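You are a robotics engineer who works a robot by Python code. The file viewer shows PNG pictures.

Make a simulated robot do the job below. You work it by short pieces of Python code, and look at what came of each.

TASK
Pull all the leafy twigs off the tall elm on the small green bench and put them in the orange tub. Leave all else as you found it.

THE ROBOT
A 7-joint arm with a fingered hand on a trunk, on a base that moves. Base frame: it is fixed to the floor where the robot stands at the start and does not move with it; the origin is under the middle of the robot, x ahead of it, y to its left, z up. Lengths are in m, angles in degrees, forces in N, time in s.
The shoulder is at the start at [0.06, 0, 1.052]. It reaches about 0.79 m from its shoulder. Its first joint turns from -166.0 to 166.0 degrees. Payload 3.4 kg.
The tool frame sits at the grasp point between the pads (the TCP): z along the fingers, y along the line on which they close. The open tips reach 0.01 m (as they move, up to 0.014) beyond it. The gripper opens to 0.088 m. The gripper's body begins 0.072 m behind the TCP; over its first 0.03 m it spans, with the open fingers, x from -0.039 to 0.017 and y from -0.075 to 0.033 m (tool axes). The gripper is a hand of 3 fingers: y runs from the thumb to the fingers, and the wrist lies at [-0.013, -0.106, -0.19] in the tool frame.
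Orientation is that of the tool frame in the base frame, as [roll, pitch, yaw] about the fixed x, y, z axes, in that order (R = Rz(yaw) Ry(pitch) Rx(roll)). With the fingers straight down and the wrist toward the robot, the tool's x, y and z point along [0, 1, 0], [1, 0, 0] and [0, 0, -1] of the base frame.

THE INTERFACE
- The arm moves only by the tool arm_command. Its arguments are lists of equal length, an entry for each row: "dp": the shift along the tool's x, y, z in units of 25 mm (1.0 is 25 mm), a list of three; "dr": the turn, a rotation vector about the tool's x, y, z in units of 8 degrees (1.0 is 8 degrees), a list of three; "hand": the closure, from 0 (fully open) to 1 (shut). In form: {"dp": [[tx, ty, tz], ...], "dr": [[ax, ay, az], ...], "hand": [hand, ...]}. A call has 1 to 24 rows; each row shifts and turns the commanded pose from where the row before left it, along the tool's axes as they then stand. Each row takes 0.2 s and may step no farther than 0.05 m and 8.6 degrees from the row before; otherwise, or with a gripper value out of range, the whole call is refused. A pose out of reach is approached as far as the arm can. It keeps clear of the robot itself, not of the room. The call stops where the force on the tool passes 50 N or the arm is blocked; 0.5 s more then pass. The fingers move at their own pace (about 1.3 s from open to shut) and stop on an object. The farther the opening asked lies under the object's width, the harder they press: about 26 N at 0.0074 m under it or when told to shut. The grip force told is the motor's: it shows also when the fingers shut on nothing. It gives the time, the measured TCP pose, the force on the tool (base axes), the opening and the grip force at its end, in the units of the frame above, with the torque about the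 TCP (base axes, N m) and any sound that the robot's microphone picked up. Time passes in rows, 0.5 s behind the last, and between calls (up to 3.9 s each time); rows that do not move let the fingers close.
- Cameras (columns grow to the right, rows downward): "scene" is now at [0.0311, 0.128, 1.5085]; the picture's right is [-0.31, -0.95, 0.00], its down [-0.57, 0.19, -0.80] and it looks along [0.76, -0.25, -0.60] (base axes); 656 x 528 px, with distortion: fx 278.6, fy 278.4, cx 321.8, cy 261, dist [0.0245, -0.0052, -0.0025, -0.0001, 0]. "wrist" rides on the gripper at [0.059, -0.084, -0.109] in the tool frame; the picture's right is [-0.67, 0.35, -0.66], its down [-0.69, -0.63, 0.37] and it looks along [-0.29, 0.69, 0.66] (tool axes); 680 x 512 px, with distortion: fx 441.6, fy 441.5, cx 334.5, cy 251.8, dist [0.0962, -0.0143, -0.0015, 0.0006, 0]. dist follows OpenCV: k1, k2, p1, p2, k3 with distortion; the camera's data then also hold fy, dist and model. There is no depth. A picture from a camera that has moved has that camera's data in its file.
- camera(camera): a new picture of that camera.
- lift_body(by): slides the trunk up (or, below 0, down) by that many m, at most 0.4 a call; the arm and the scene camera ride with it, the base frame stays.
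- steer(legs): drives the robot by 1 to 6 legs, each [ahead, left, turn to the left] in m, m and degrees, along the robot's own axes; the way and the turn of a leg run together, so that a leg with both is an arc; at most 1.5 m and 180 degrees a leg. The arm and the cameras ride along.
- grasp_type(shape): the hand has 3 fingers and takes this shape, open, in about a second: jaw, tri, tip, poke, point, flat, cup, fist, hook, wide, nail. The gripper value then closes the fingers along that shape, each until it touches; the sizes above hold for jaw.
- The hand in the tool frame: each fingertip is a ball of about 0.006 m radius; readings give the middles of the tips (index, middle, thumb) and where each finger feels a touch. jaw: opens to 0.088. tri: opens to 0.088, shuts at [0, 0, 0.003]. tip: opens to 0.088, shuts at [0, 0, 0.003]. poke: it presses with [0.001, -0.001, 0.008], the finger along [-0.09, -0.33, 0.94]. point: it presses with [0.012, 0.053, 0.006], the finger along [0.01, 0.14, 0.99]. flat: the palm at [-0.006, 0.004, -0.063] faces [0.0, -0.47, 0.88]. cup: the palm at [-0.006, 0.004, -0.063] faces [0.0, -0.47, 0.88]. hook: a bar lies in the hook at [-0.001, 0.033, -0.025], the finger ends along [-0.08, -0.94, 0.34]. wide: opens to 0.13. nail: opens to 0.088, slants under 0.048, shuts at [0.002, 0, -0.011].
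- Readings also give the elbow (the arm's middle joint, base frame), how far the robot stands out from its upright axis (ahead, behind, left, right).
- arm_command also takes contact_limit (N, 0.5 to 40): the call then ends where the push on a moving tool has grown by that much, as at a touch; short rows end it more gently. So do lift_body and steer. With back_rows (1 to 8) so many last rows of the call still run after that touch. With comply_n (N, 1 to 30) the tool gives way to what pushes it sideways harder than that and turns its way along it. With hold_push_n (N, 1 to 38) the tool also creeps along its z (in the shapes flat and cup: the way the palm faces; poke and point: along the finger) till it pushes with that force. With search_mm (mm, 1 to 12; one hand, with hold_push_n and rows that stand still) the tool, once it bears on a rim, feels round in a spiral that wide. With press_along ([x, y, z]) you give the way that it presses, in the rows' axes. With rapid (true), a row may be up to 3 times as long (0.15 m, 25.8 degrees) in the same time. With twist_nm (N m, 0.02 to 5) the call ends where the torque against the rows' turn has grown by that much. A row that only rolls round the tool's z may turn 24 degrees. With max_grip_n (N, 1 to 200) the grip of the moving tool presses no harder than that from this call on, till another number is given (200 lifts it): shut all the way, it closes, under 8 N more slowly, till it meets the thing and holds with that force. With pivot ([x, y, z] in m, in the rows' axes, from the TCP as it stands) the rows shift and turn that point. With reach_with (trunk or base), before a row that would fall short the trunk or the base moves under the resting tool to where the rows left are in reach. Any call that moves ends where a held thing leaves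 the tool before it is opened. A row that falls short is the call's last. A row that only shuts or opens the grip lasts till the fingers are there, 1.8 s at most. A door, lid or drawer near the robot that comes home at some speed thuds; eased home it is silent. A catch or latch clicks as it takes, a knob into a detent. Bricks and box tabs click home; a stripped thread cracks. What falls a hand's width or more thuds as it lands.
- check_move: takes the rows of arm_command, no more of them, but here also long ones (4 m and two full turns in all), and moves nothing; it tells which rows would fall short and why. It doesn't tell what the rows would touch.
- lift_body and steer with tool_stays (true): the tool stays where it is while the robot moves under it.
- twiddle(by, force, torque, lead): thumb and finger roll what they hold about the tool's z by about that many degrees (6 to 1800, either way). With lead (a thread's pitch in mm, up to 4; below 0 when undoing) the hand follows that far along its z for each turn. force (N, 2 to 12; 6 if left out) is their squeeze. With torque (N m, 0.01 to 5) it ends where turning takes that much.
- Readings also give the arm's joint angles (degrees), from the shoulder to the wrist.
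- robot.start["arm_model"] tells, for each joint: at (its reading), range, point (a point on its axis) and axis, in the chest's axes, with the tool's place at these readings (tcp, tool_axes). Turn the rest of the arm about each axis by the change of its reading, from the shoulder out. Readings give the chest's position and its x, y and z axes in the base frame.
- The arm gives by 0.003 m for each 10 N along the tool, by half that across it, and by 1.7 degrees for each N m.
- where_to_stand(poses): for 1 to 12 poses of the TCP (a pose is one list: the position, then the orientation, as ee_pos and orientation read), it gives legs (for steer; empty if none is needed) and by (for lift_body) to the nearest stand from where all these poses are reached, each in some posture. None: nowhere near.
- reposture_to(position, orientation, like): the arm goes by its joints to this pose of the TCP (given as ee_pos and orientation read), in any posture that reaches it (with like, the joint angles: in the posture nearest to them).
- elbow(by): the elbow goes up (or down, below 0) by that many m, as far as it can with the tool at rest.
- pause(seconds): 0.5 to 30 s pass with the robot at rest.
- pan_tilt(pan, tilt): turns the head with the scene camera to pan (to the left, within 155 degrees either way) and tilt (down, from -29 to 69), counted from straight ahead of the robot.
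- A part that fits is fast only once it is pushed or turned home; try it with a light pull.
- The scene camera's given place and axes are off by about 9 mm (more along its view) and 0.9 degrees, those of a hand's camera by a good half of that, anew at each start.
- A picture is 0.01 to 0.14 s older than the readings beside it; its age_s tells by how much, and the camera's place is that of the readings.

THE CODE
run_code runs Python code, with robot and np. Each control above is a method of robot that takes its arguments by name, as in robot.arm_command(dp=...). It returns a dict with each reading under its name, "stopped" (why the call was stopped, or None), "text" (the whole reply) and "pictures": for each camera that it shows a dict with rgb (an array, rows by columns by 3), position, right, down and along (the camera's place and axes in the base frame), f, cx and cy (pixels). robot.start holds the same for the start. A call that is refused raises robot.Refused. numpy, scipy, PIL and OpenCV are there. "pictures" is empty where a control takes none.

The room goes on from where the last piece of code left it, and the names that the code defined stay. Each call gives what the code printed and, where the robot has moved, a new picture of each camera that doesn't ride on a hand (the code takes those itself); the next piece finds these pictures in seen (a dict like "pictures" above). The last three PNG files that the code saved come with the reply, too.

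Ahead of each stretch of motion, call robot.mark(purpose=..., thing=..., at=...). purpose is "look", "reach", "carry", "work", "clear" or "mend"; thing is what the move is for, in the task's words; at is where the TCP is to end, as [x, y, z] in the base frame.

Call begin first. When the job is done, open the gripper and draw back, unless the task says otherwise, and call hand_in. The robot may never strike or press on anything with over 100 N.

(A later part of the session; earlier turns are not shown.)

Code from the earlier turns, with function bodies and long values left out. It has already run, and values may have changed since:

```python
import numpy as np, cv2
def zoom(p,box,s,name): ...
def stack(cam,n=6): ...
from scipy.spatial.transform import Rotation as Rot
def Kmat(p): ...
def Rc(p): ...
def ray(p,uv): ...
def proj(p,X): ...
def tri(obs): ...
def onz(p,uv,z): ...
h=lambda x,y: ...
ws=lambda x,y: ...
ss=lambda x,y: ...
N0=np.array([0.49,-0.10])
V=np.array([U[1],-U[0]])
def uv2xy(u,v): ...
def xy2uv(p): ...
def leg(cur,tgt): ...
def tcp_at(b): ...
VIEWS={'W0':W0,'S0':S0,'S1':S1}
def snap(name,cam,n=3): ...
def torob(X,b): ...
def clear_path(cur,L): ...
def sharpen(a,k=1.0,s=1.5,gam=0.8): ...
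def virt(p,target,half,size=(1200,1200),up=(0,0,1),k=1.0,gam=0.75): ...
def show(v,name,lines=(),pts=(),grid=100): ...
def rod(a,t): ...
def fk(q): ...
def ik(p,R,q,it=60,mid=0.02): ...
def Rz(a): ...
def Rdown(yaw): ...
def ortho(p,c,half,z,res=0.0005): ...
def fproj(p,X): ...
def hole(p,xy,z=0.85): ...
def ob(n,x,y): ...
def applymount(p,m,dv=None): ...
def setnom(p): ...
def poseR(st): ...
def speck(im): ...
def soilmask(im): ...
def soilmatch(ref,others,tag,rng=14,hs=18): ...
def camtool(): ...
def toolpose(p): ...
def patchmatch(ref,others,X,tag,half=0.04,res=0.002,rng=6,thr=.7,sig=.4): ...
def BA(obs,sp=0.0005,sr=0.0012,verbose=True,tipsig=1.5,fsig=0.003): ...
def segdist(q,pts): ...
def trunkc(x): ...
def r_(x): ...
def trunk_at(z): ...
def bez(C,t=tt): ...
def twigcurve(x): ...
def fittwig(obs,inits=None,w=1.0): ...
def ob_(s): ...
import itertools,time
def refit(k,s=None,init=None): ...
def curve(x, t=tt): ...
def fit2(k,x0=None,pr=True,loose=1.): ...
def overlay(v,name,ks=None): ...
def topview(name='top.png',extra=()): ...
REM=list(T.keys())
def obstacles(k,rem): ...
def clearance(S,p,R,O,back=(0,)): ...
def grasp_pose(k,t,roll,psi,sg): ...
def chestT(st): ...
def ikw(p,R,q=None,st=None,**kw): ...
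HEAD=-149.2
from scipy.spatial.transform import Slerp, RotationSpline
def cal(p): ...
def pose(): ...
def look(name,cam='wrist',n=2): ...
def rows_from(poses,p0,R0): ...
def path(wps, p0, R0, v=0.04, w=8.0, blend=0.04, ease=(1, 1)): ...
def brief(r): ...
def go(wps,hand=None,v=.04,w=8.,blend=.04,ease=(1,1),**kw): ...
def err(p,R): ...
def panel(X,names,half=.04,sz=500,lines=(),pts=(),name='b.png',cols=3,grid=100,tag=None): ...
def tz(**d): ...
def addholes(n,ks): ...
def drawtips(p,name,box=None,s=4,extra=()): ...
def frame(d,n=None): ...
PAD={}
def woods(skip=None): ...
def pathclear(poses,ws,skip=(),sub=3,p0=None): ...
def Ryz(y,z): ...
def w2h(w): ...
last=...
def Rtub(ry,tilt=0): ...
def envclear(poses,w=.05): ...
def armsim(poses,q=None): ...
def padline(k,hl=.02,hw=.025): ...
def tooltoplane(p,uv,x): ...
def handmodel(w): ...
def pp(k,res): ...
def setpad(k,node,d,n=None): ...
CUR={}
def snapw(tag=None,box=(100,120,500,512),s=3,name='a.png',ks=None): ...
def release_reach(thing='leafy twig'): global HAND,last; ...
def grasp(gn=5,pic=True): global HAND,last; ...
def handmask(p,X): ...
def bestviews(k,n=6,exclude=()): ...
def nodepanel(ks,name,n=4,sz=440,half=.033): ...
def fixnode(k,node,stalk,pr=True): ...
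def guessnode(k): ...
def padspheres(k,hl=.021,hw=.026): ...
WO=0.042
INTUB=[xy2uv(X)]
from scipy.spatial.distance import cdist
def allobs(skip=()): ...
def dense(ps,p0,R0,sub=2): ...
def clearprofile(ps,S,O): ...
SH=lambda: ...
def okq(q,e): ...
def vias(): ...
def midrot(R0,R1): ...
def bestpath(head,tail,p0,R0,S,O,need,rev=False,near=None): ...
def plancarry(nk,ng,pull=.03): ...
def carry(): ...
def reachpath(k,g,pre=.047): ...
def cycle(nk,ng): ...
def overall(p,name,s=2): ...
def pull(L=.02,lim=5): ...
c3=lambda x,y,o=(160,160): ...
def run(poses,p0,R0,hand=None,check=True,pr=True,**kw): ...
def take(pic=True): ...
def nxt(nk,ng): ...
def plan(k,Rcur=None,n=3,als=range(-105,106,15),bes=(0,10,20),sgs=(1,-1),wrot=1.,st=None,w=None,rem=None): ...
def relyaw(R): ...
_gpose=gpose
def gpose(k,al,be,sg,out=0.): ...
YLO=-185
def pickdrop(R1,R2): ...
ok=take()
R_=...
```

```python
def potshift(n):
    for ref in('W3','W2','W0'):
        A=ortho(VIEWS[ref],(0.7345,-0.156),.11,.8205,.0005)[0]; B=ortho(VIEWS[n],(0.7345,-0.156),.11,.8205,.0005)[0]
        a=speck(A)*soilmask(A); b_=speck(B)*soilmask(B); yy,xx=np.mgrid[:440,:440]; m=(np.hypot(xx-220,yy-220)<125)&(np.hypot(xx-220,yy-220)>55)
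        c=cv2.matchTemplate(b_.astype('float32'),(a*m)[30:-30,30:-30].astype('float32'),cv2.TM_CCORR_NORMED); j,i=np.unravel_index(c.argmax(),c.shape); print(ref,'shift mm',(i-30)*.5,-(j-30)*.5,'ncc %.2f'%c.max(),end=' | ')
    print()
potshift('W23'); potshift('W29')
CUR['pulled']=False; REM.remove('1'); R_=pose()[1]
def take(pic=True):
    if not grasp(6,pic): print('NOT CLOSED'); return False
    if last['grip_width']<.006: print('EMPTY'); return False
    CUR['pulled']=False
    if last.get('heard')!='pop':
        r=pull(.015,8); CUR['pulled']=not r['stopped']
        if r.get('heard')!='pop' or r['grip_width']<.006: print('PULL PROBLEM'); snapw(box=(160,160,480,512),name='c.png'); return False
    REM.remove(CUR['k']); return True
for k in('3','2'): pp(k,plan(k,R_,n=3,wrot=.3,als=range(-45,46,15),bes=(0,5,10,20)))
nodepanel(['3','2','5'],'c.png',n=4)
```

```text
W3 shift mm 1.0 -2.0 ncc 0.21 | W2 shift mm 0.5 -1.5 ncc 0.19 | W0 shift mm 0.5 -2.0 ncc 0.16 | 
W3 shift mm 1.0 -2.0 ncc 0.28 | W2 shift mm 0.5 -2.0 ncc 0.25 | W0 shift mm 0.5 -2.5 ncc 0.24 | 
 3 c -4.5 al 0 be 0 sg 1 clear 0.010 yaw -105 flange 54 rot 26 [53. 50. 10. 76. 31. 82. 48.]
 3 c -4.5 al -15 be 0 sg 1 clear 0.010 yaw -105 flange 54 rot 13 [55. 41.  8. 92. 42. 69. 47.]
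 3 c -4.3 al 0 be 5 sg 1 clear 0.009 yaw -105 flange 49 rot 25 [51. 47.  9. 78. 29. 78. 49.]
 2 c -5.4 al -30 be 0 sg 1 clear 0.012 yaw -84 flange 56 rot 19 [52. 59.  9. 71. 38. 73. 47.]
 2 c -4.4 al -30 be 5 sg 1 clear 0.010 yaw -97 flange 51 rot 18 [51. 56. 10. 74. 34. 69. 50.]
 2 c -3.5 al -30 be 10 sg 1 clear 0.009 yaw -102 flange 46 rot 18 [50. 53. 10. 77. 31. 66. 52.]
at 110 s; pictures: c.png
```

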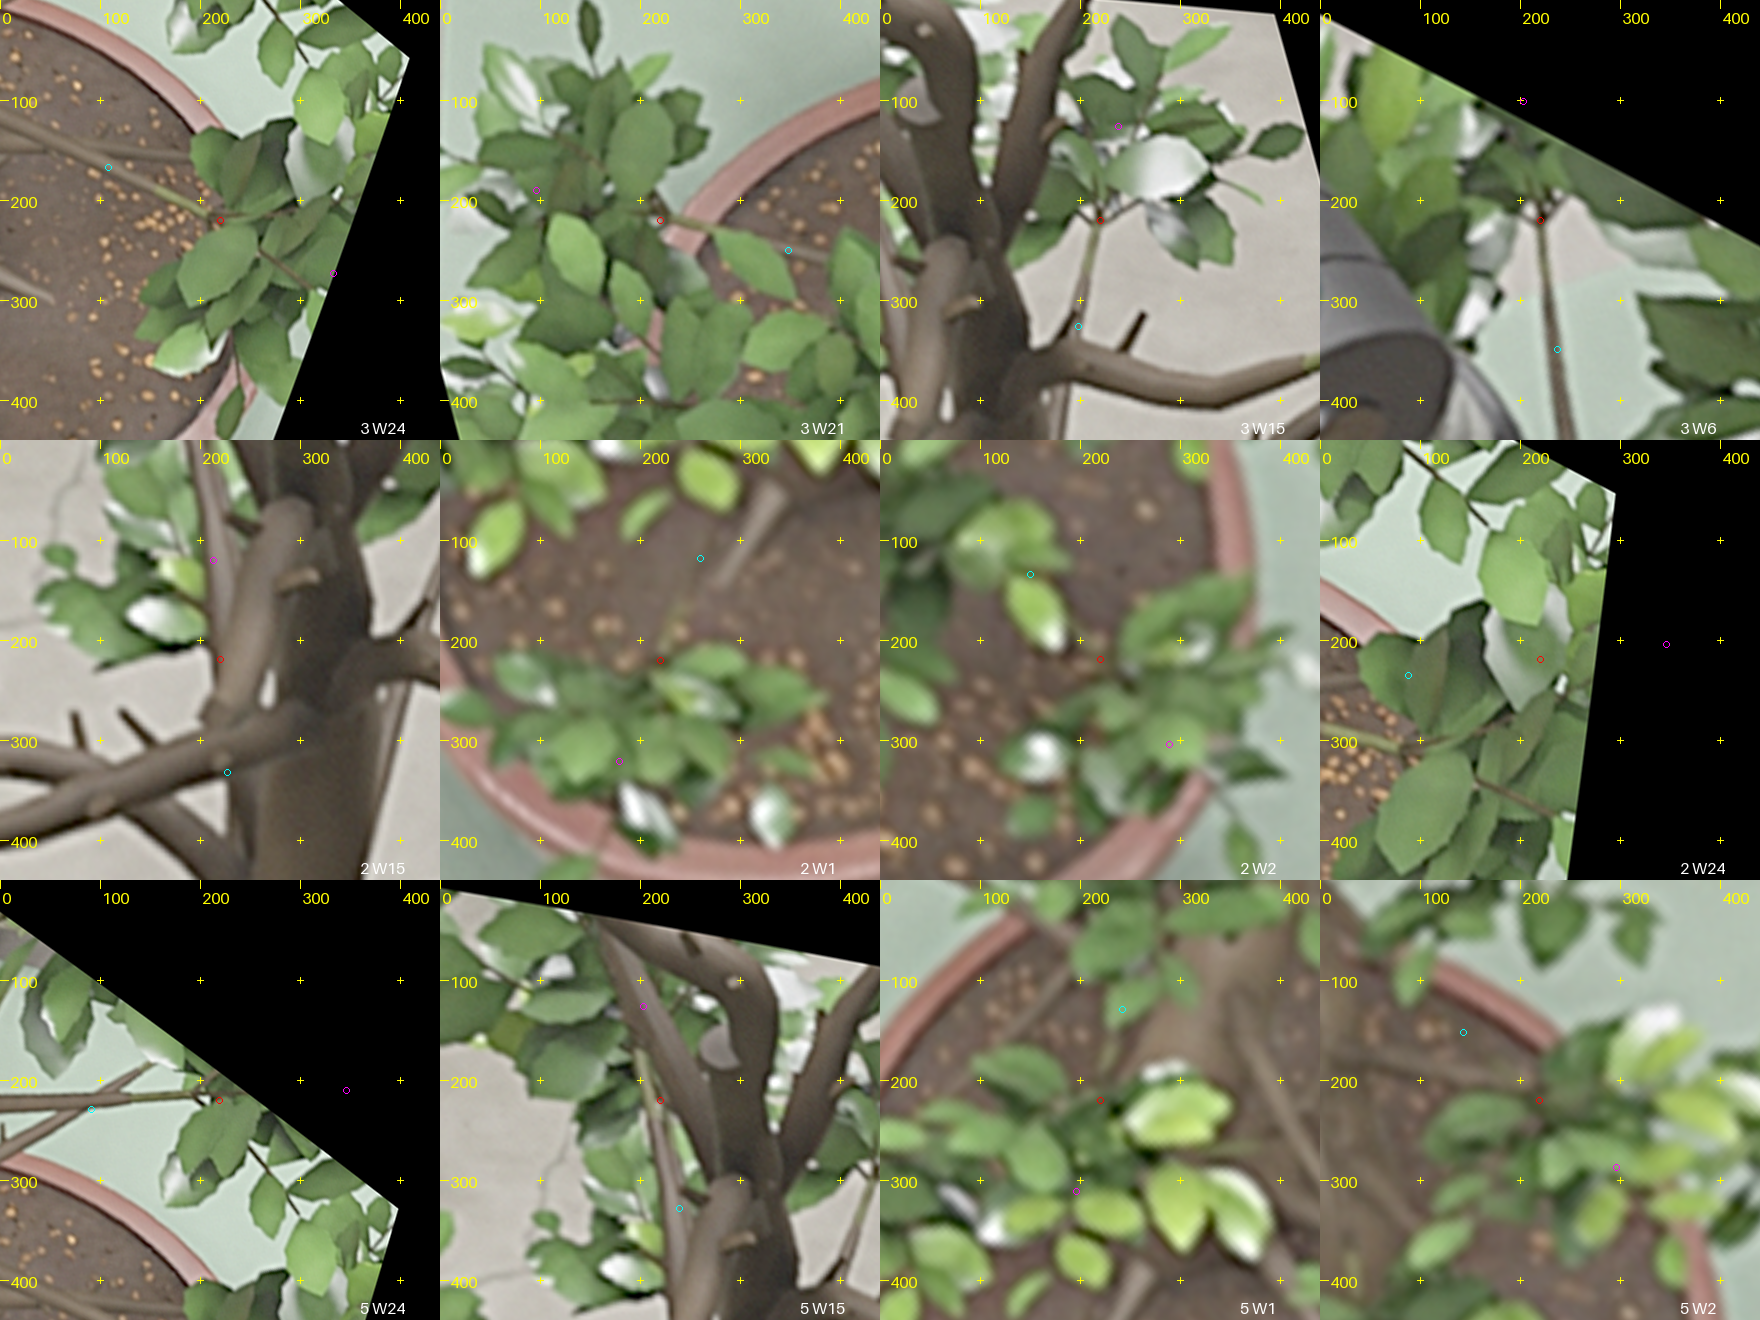

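```python
fixnode('5',dict(W24=(192,215)),dict(W24=(90,222),W1=(235,165)))
fixnode('3',dict(W24=(215,218),W21=(218,215)),dict(W24=(110,167),W21=(330,243)))
nxt('3',(-10,0,1))
```

```text
5 cost 3.6 node [ 0.6889 -0.0947  0.9798] dn [ 4.5 -3.   0.4] dc [-2.5 -0.9  2.4] az 131 el 11 sd [1.1 1.  1.9]
3 cost 1.1 node [ 0.7125 -0.069   0.9581] dn [ 1.3 -1.8  0.2] dc [-0.1 -0.3  0.2] az 106 el 6 sd [0.5 0.5 1.1]
drop (0.065, 0.475, 1, 30, 37, 38) yaw -94 cost 3.3
rows 20 L 0.82 via [[0.85, -0.08, 1.09], [0.89, -0.22, 1.09]] clear 19 {'wall': 114, 'rim': 22, 'floor': 18} {'arm_tree': 59, 'arm_wall': 70, 'ikerr': np.float64(0.0002), 'j4': (67, 137), 'j6': (28, 65)}
{'t': 115.3, 'stopped': None, 'grip_width': 0.0153, 'grasp_force': 4.6, 'touch': [[0.0046, 0.0054, 0.0021], [-0.0092, 0.0079, 0.001], [0.0, -0.0123, 0.0006]], 'heard': None, 'wrist_force': [-0.2, 1.3, 0.1], 'joint angles': [-14.5, 66.4, 10.6, 66.1, -25.9, 27.5, 149.9]} (array([-2.1,  1.5,  0.3]), array([-0.1,  0.1,  0. ]))
rows 23 L 0.91 via [[0.68, -0.28, 1.16], [0.62, -0.14, 1.16]] clear 28 {'wall': 114, 'rim': 29, 'floor': 30} {'arm_tree': 64, 'arm_wall': 72, 'ikerr': np.float64(0.0001), 'j4': (58, 85), 'j6': (27, 80)}
{'t': 116.8, 'grip_width': 0.0426, 'touch': None, 'heard': None, 'stopped': None}
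{'t': 122.6, 'ee_pos': [0.6956, -0.0025, 0.9652], 'orientation': [-96.3, -1.1, -174.2], 'wrist_force': [-0.6, 0.2, -0.8], 'torque': [-0.01, 0.0, -0.01], 'grip_width': 0.0427, 'grasp_force': 0.0, 'fingertips': [[0.006, 0.0278, 0.0045], [-0.0086, 0.0268, 0.0029], [0.0003, -0.0295, 0.0027]], 'joint angles': [78.6, 55.8, 39.6, 78.2, 11.1, 73.5, 61.7], 'elbow': [0.9751, 0.1505, 1.2262], "joints allow a turn about the tool's z of": [40.0, -180.0]}
(array([ 2.3,  1.6, -0.4]), array([ 0. , -0.1, -0.1]))
view W30
[(array([ 1.5,  1. , -1.9]), array([ 0.04,  0.03, -0.13])), (array([ 0.3,  1.3, -3. ]), array([ 0.02,  0.09, -0.03]))]
at 123 s; pictures: scene, a.png
```

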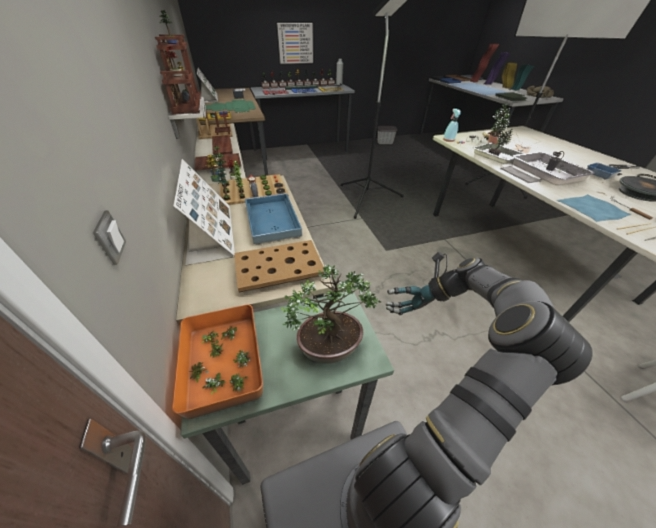

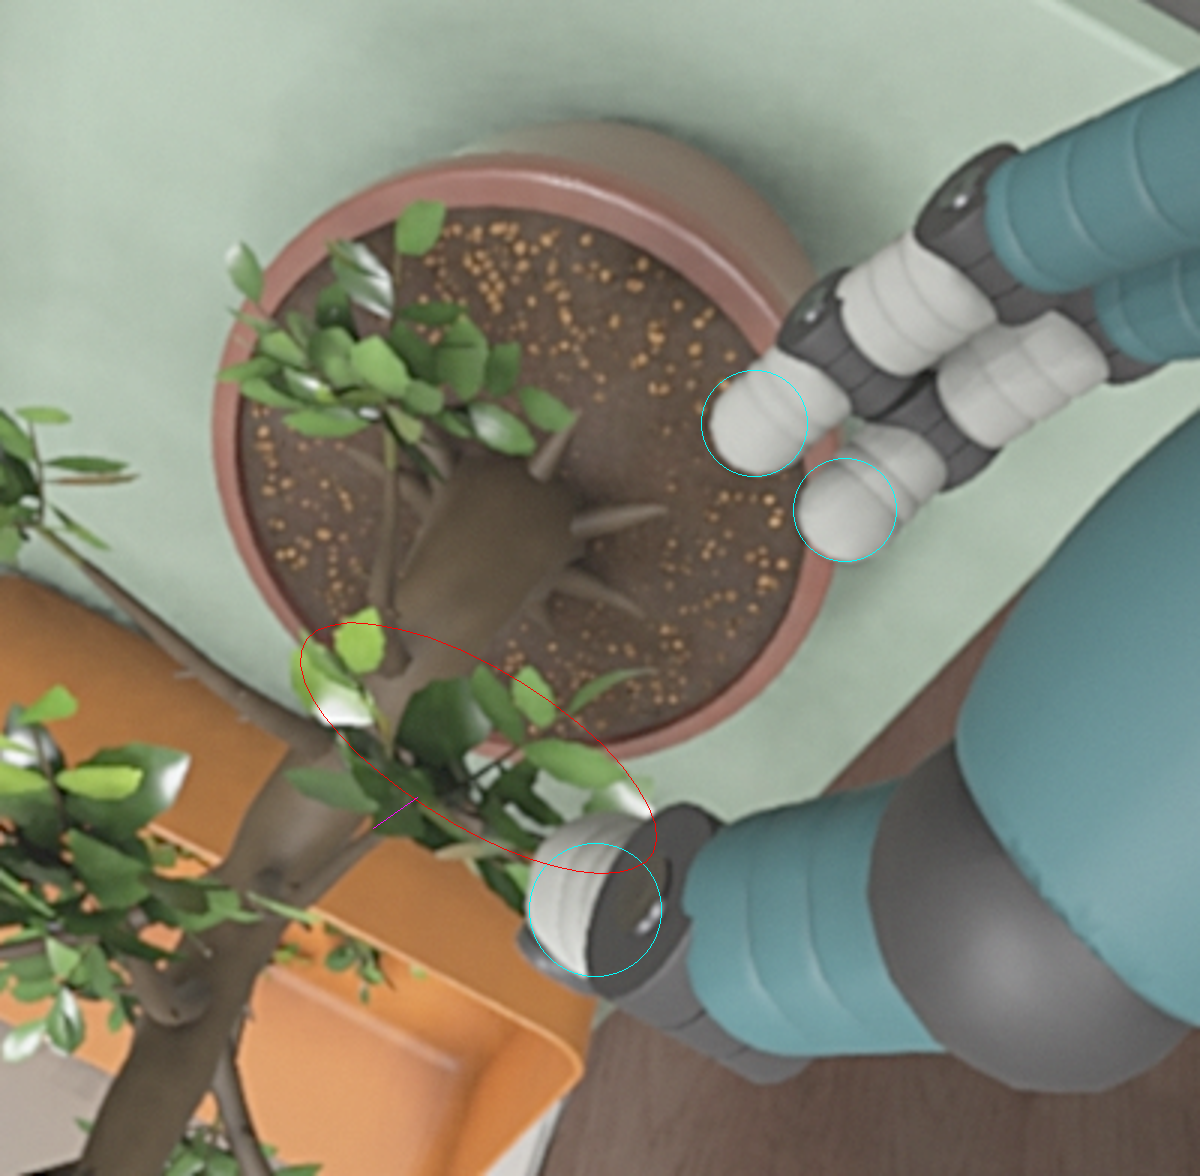

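```python
ok=take()
if ok:
    R_=pose()[1]; nodepanel(['2','5','6'],'c.png',n=4)
```

```text
(array([1.4, 0.3, 0.9]), array([-0.1, -0.1, -0. ])) {'t': 125.0, 'stopped': None, 'touch': None, 'heard': None, 'wrist_force': [0.5, -0.2, 0.2]}
view W31
{'t': 126.8, 'stopped': None, 'grip_width': 0.0148, 'grasp_force': 6.1, 'fingertips': [[0.0046, 0.012, 0.0038], [-0.0087, 0.0119, 0.003], [0.0001, -0.0168, 0.0028]], 'touch': [[0.0038, 0.0083, 0.0029], [-0.0092, 0.008, 0.0026], [0.0001, -0.0122, 0.0008]], 'heard': 'pop', 'mean force': [0.1, 0.17, 0.33], 'torque': [0.03, 0.03, -0.01]}
view W32
at 127 s; pictures: scene, a.png, b.png, c.png
```

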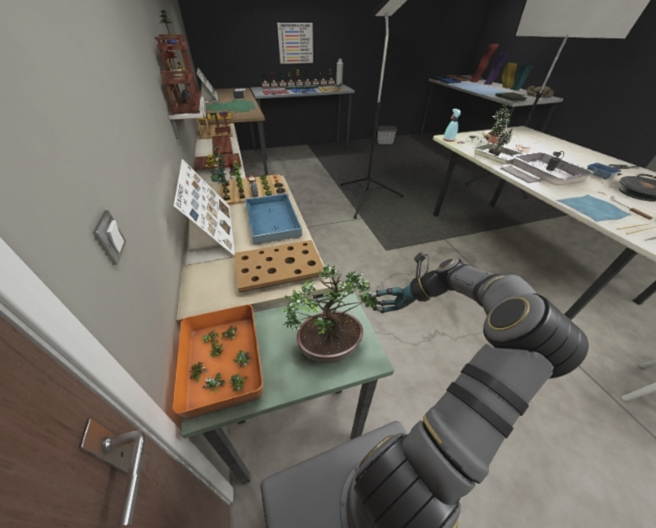

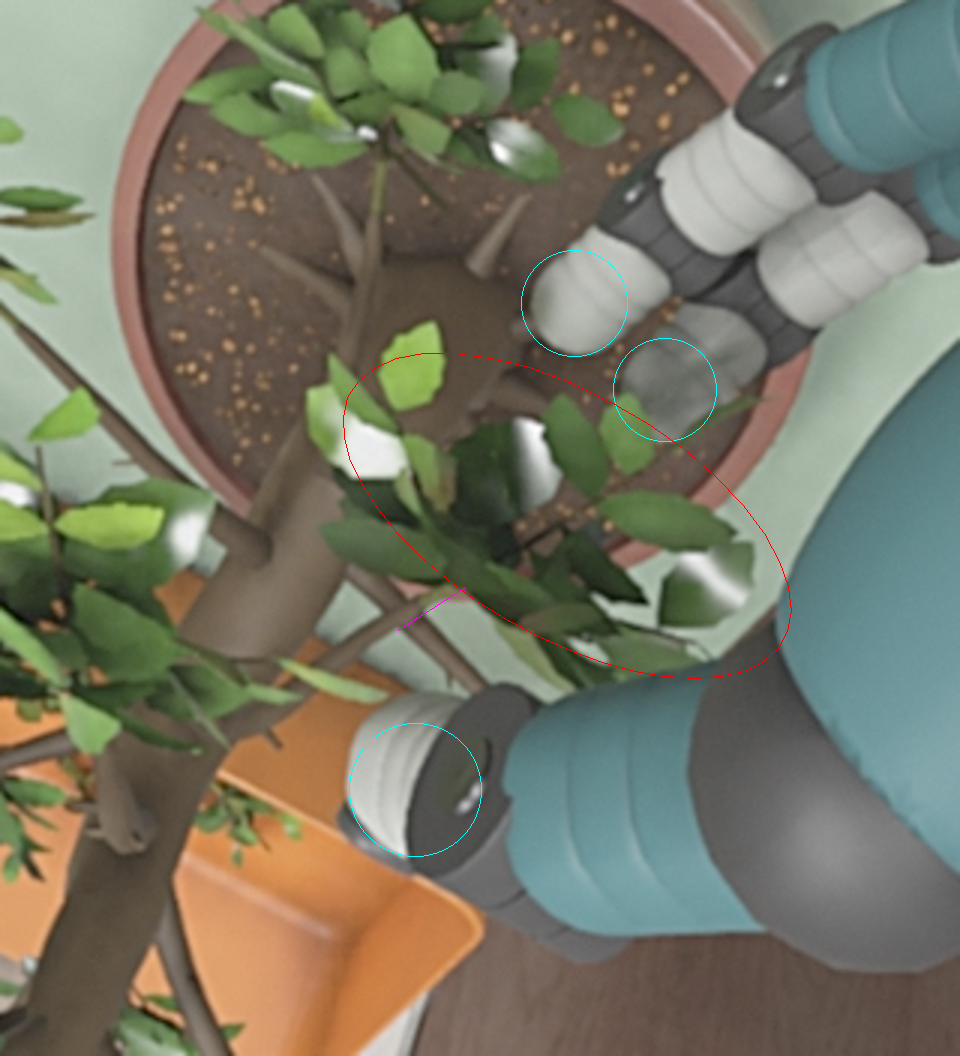

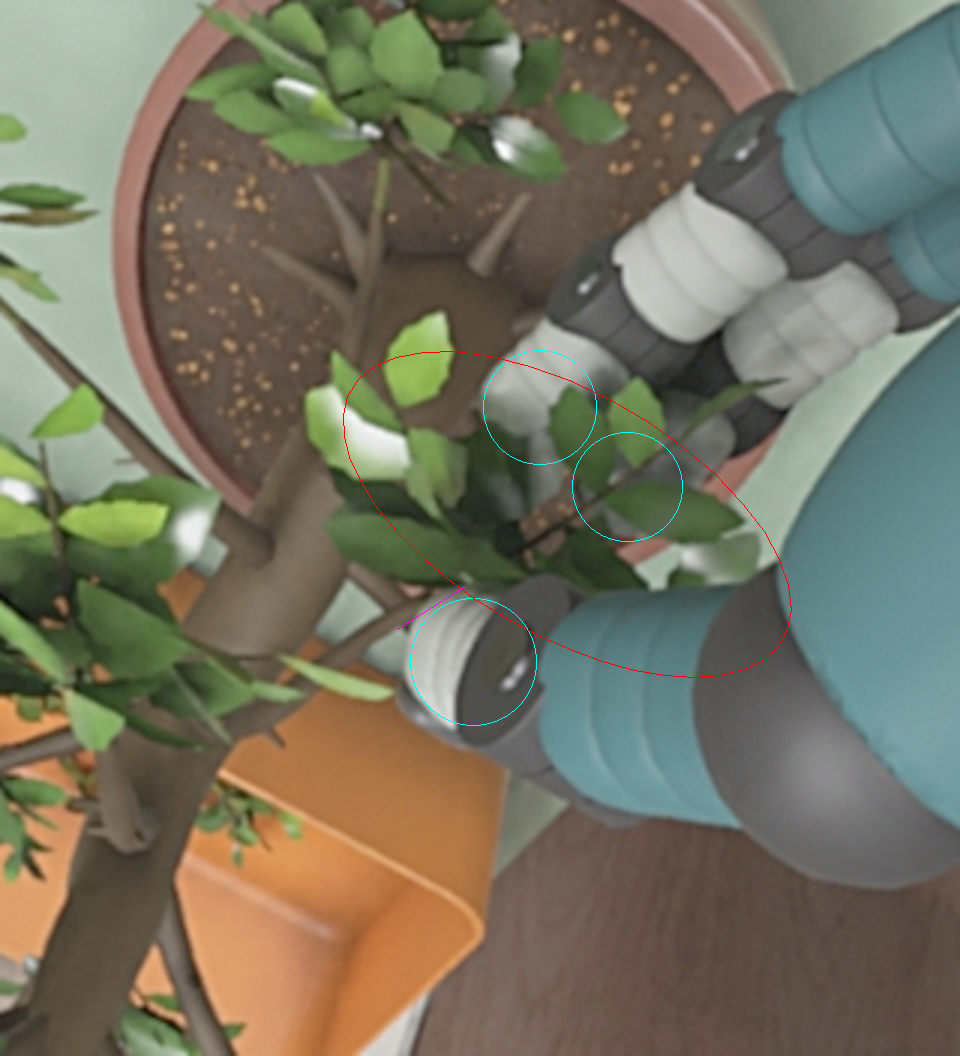

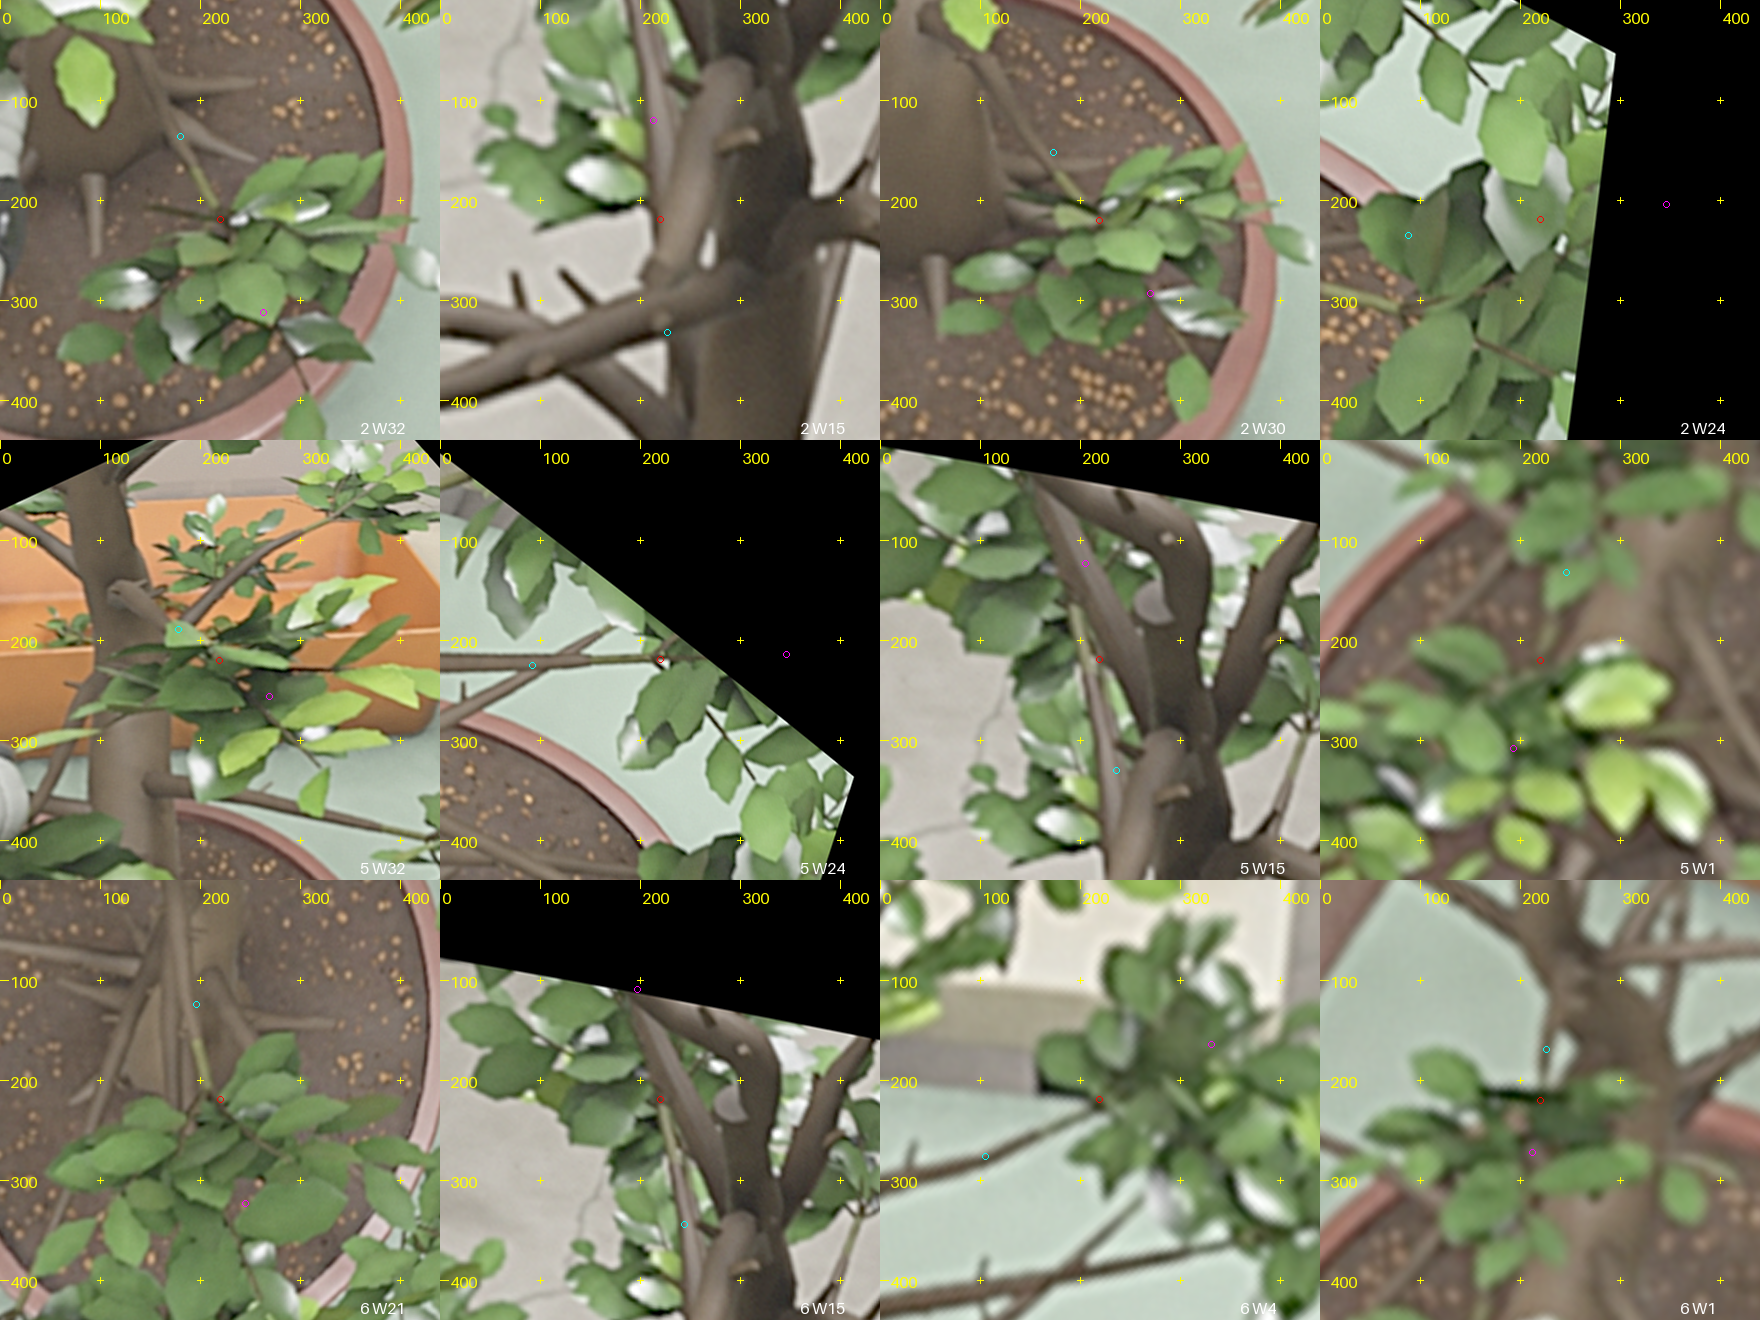

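```python
fixnode('2',dict(W32=(218,213),W30=(213,212)),dict(W32=(172,135),W30=(160,150)))
fixnode('6',dict(W21=(208,213)),dict(W21=(190,125)))
def bestpath(head,tail,p0,R0,S,O,need,rev=False,near=None,it=260):
    def length(wps): P=np.array([p0]+[w[0] for w in wps]); return np.linalg.norm(np.diff(P,axis=0),axis=1).sum()
    def margin(wps):
        ps=path(wps,p0,R0,v=.042,w=8.2); dd=dense(ps,p0,R0); cp=clearprofile(dd,S,O)
        dist=np.array([np.linalg.norm(p-near) for p,R in dd]); return (cp-np.interp(dist,[.045,.11],need)).min(),ps,cp
    def armok(ps):
        ar=armsim(ps); ev=envclear(ps,WO); return ar['ikerr']<2e-3 and ar['arm_tree']>25 and ar['j4'][0]>25 and ar['j4'][1]<143 and ev['wall']>20 and ev['rim']>12,ar,ev
    c=[]
    for vi in vias():
        vi=vi[::-1] if rev else vi; c.append((length(head+vi+tail)+.01*len(vi),vi))
    c.sort(key=lambda a:a[0]); found=[]
    for L,vi in c:
        m,ps,cp=margin(head+vi+tail)
        if m>=0 and armok(ps)[0]:
            found.append(vi)
            if not vi or len(found)>=2: break
    if not found: print('no path'); return None
    rng=np.random.default_rng(0); sols=[]
    for vi in found:
        hist=[vi]; L=length(head+vi+tail)
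        for i in range(it if vi else 0):
            v2=[(w[0]+rng.normal(size=3)*rng.choice([.006,.02]),None,.09) for w in hist[-1]]; L2=length(head+v2+tail)
            if L2<L-.001 and margin(head+v2+tail)[0]>=0: hist.append(v2); L=L2
        for v2 in hist[::-1]:
            m,ps,cp=margin(head+v2+tail); ok,ar,ev=armok(ps)
            if ok: sols.append((length(head+v2+tail),v2,ps,cp,ar,ev)); break
    L,vi,ps,cp,ar,ev=min(sols,key=lambda a:a[0]); print('rows',len(ps),'L %.2f'%L,'via',[np.round(w[0],2).tolist() for w in vi],'clear %.0f'%(cp.min()*1e3),ev,ar); return ps
pp('2',plan('2',R_,n=3,wrot=.3,als=range(-45,46,15),bes=(0,5,10,20)))
t0=time.time(); ps=plancarry('2',(-25,8,1),pull=.028); print(time.time()-t0)
```

```text
2 cost 0.9 node [ 0.678  -0.075   0.9103] dn [ 1.4 -0.5  0.3] dc [-0.6  0.5  2. ] az 129 el 11 sd [0.7 1.1 1.4]
6 cost 2.3 node [ 0.6998 -0.1162  1.0115] dn [1.3 0.7 1.6] dc [-0.2 -0.7  1. ] az 137 el 28 sd [0.6 0.6 1. ]
 2 c -7.4 al -30 be 5 sg 1 clear 0.021 yaw -91 flange 47 rot 9 [50. 53.  9. 76. 33. 67. 48.]
 2 c -7.3 al -30 be 10 sg 1 clear 0.018 yaw -97 flange 42 rot 14 [48. 50.  9. 79. 30. 63. 51.]
 2 c -7.2 al -30 be 0 sg 1 clear 0.023 yaw -82 flange 52 rot 6 [50. 56.  9. 73. 37. 71. 46.]
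drop (0.26, 0.555, 1, 15, 38, 27) yaw -114 cost 2.3
rows 20 L 0.75 via [[0.84, -0.1, 1.03], [0.91, -0.21, 1.04]] clear 10 {'wall': 34, 'rim': 17, 'floor': 14} {'arm_tree': 105, 'arm_wall': 6, 'ikerr': np.float64(0.0001), 'j4': (85, 135), 'j6': (56, 70)}
3.069098472595215
at 127 s; pictures: none, as the robot has not moved
```

```python
cycle('2',(-25,8,1))
```

```text
{'t': 131.8, 'stopped': None, 'grip_width': 0.0143, 'grasp_force': 5.5, 'touch': [[0.0042, 0.0075, 0.0035], [-0.0088, 0.0072, 0.0021], [0.0003, -0.0135, 0.001]], 'heard': None, 'wrist_force': [-0.1, -0.4, 0.0], 'joint angles': [107.2, -68.0, 128.0, 91.1, 76.2, 55.5, 101.5]} (array([ 0.1, -4.5, -0.7]), array([0.4, 0.1, 0.2]))
rows 20 L 0.79 via [[0.91, -0.14, 1.0]] clear 26 {'wall': 32, 'rim': 21, 'floor': 32} {'arm_tree': 78, 'arm_wall': 7, 'ikerr': np.float64(0.0002), 'j4': (58, 141), 'j6': (52, 77)}
{'t': 133.2, 'grip_width': 0.0418, 'touch': None, 'heard': None, 'stopped': None}
{'t': 138.7, 'ee_pos': [0.6514, -0.0097, 0.9249], 'orientation': [-107.7, -4.3, -165.5], 'wrist_force': [0.0, -0.5, 0.5], 'torque': [0.0, 0.03, 0.0], 'grip_width': 0.0419, 'grasp_force': 0.1, 'fingertips': [[0.0053, 0.0288, 0.0027], [-0.0101, 0.0274, 0.0027], [0.0002, -0.0299, 0.0024]], 'joint angles': [67.0, 65.4, 38.7, 60.6, -2.1, 74.5, 62.0], 'elbow': [0.9314, 0.1198, 1.1865], "joints allow a turn about the tool's z of": [20.0, -140.0]}
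(array([ 0.2, -1. , -2.9]), array([-0.2, -0.2,  0.1]))
view W33
at 139 s; pictures: scene, a.png
```

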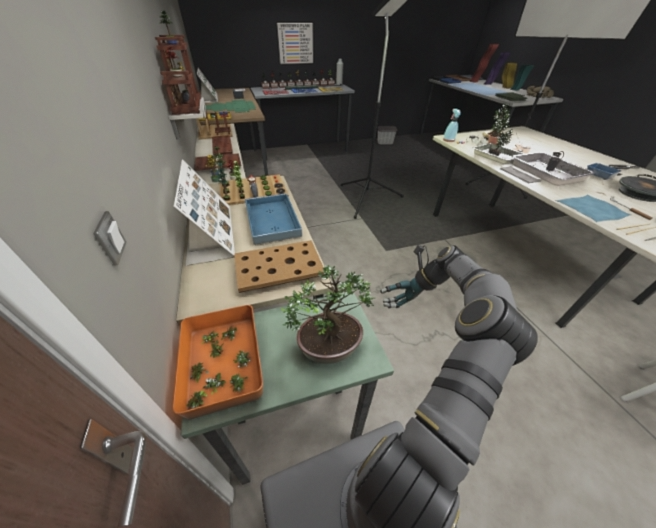

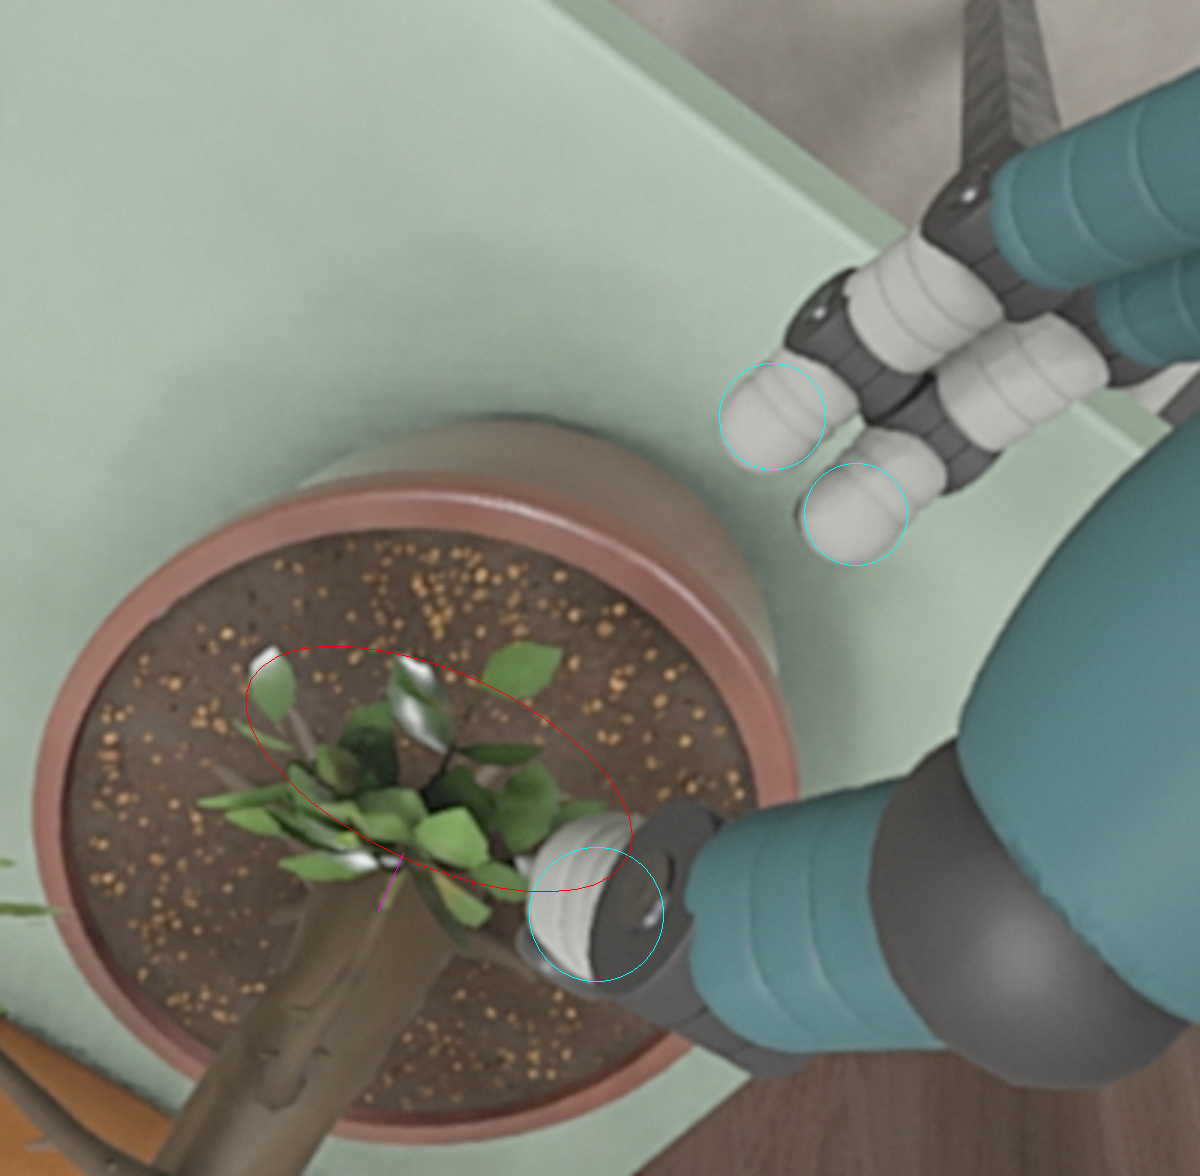

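```python
ok=take()
def armsim(poses,q=None):
    q=np.radians(last['joint angles']) if q is None else q; c_,A=chestT(last); O=np.vstack([woods()]+[padspheres(k) for k in REM]); m=1; emax=0; qs=[]; mw=1; up=1
    for p,R in poses:
        q,e=ikw(p,R,q,mid=0,it=25); emax=max(emax,e); qs.append(q); ps_=fk(q)[2]@A.T+c_
        L_=np.vstack([np.linspace(ps_[3],ps_[5],12),np.linspace(ps_[1],ps_[3],8)]); m=min(m,(cdist(L_,O[:,:3])-O[None,:,3]).min()-.06); mw=min(mw,(.56-(L_[:,:2]-N0)@V).min()-.06)
        d=ps_[5]-ps_[1]; D=np.linalg.norm(d); el=np.degrees(np.arcsin(d[2]/D)); up=min(up,(90-el-np.degrees(np.arccos(np.clip((.263**2+D*D-.312**2)/(2*.263*D),-1,1))))/100)
    qs=np.degrees(qs); return dict(arm_tree=round(m*1e3),arm_wall=round(mw*1e3),ikerr=round(emax,4),j4=(round(qs[:,3].min()),round(qs[:,3].max())),j6=(round(qs[:,5].min()),round(qs[:,5].max())),j7=round(np.abs(qs[:,6]).max()),lean=round(up*100))
LEAN=12
def bestpath(head,tail,p0,R0,S,O,need,rev=False,near=None,it=260):
    def length(wps): P=np.array([p0]+[w[0] for w in wps]); return np.linalg.norm(np.diff(P,axis=0),axis=1).sum()
    sh=SH(); WV=np.array([.013,.106,.19])
    def margin(wps):
        ps=path(wps,p0,R0,v=.042,w=8.2); dd=dense(ps,p0,R0); cp=clearprofile(dd,S,O)
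        d=np.array([p-R@WV-sh for p,R in dd]); D=np.linalg.norm(d,axis=1); lean=90-np.degrees(np.arcsin(d[:,2]/D))-np.degrees(np.arccos(np.clip((.263**2+D*D-.312**2)/(2*.263*D),-1,1)))
        dist=np.array([np.linalg.norm(p-near) for p,R in dd]); return min((cp-np.interp(dist,[.045,.11],need)).min(),(lean.min()-LEAN)/1e3,.556-D.max()),ps,cp
    def armok(ps):
        ar=armsim(ps); ev=envclear(ps,WO); return ar['ikerr']<2e-3 and ar['arm_tree']>25 and ar['j4'][0]>25 and ar['j4'][1]<143 and ev['wall']>20 and ev['rim']>12,ar,ev
    c=[]
    for vi in vias():
        vi=vi[::-1] if rev else vi; c.append((length(head+vi+tail)+.01*len(vi),vi))
    c.sort(key=lambda a:a[0]); found=[]
    for L,vi in c:
        m,ps,cp=margin(head+vi+tail)
        if m>=0 and armok(ps)[0]:
            found.append(vi)
            if not vi or len(found)>=3: break
    if not found: print('no path'); return None
    rng=np.random.default_rng(0); sols=[]
    for vi in found:
        hist=[vi]; L=length(head+vi+tail)
        for i in range(it if vi else 0):
            v2=[(w[0]+rng.normal(size=3)*rng.choice([.006,.02]),None,.09) for w in hist[-1]]; L2=length(head+v2+tail)
            if L2<L-.001 and margin(head+v2+tail)[0]>=0: hist.append(v2); L=L2
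        for v2 in hist[::-1]:
            m,ps,cp=margin(head+v2+tail); ok,ar,ev=armok(ps)
            if ok: sols.append((length(head+v2+tail),v2,ps,cp,ar,ev)); break
    L,vi,ps,cp,ar,ev=min(sols,key=lambda a:a[0]); print('rows',len(ps),'L %.2f'%L,'via',[np.round(w[0],2).tolist() for w in vi],'clear %.0f'%(cp.min()*1e3),ev,ar); return ps
if ok:
    O=np.vstack([woods()]+[padspheres(j) for j in REM if j!='5'])
    for w in(.042,.036):
        for al in(-45,-30,-15):
            for be in(-5,0,8):
                for out in(0,.003):
                    p,R,a=gpose('5',al,be,1,out); print(w,al,be,out,'%.1f'%(clearprofile([(p+a*d_,R) for d_ in(0,.012,.025,.05)],handmodel(w),O).min()*1e3),'reach %.3f'%np.linalg.norm(p+a*.08-R@np.array([.013,.106,.19])-SH()),end=' | ')
            print()
```

```text
(array([1. , 0.9, 0.1]), array([-0.1, -0.2,  0.1])) {'t': 141.2, 'stopped': None, 'touch': None, 'heard': None, 'wrist_force': [0.4, -0.5, -0.2]}
view W34
{'t': 143.2, 'stopped': None, 'grip_width': 0.0133, 'grasp_force': 6.2, 'fingertips': [[0.0052, 0.0083, 0.0024], [-0.0084, 0.0073, 0.0037], [0.0002, -0.0182, 0.002]], 'touch': [[0.0067, 0.0041, 0.0024], [-0.0091, 0.0023, 0.0017], [0.0, -0.0137, 0.0023]], 'heard': 'pop', 'mean force': [0.02, -0.02, 0.16], 'torque': [0.0, 0.02, -0.01]}
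view W35
0.042 -45 -5 0 3.0 reach 0.465 | 0.042 -45 -5 0.003 5.2 reach 0.468 | 0.042 -45 0 0 1.8 reach 0.460 | 0.042 -45 0 0.003 3.9 reach 0.462 | 0.042 -45 8 0 0.2 reach 0.452 | 0.042 -45 8 0.003 2.5 reach 0.454 | 
0.042 -30 -5 0 3.1 reach 0.532 | 0.042 -30 -5 0.003 5.3 reach 0.534 | 0.042 -30 0 0 1.7 reach 0.525 | 0.042 -30 0 0.003 3.7 reach 0.528 | 0.042 -30 8 0 0.2 reach 0.514 | 0.042 -30 8 0.003 1.9 reach 0.517 | 
0.042 -15 -5 0 3.1 reach 0.592 | 0.042 -15 -5 0.003 5.3 reach 0.594 | 0.042 -15 0 0 1.5 reach 0.584 | 0.042 -15 0 0.003 3.6 reach 0.587 | 0.042 -15 8 0 -0.2 reach 0.571 | 0.042 -15 8 0.003 1.4 reach 0.574 | 
0.036 -45 -5 0 5.2 reach 0.465 | 0.036 -45 -5 0.003 7.1 reach 0.468 | 0.036 -45 0 0 4.2 reach 0.460 | 0.036 -45 0 0.003 6.1 reach 0.462 | 0.036 -45 8 0 2.2 reach 0.452 | 0.036 -45 8 0.003 4.5 reach 0.454 | 
0.036 -30 -5 0 5.2 reach 0.532 | 0.036 -30 -5 0.003 7.2 reach 0.534 | 0.036 -30 0 0 4.1 reach 0.525 | 0.036 -30 0 0.003 5.9 reach 0.528 | 0.036 -30 8 0 2.4 reach 0.514 | 0.036 -30 8 0.003 4.4 reach 0.517 | 
0.036 -15 -5 0 5.2 reach 0.592 | 0.036 -15 -5 0.003 7.2 reach 0.594 | 0.036 -15 0 0 3.9 reach 0.584 | 0.036 -15 0 0.003 5.8 reach 0.587 | 0.036 -15 8 0 2.4 reach 0.571 | 0.036 -15 8 0.003 4.1 reach 0.574 |
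at 143 s; pictures: scene, a.png, b.png
```

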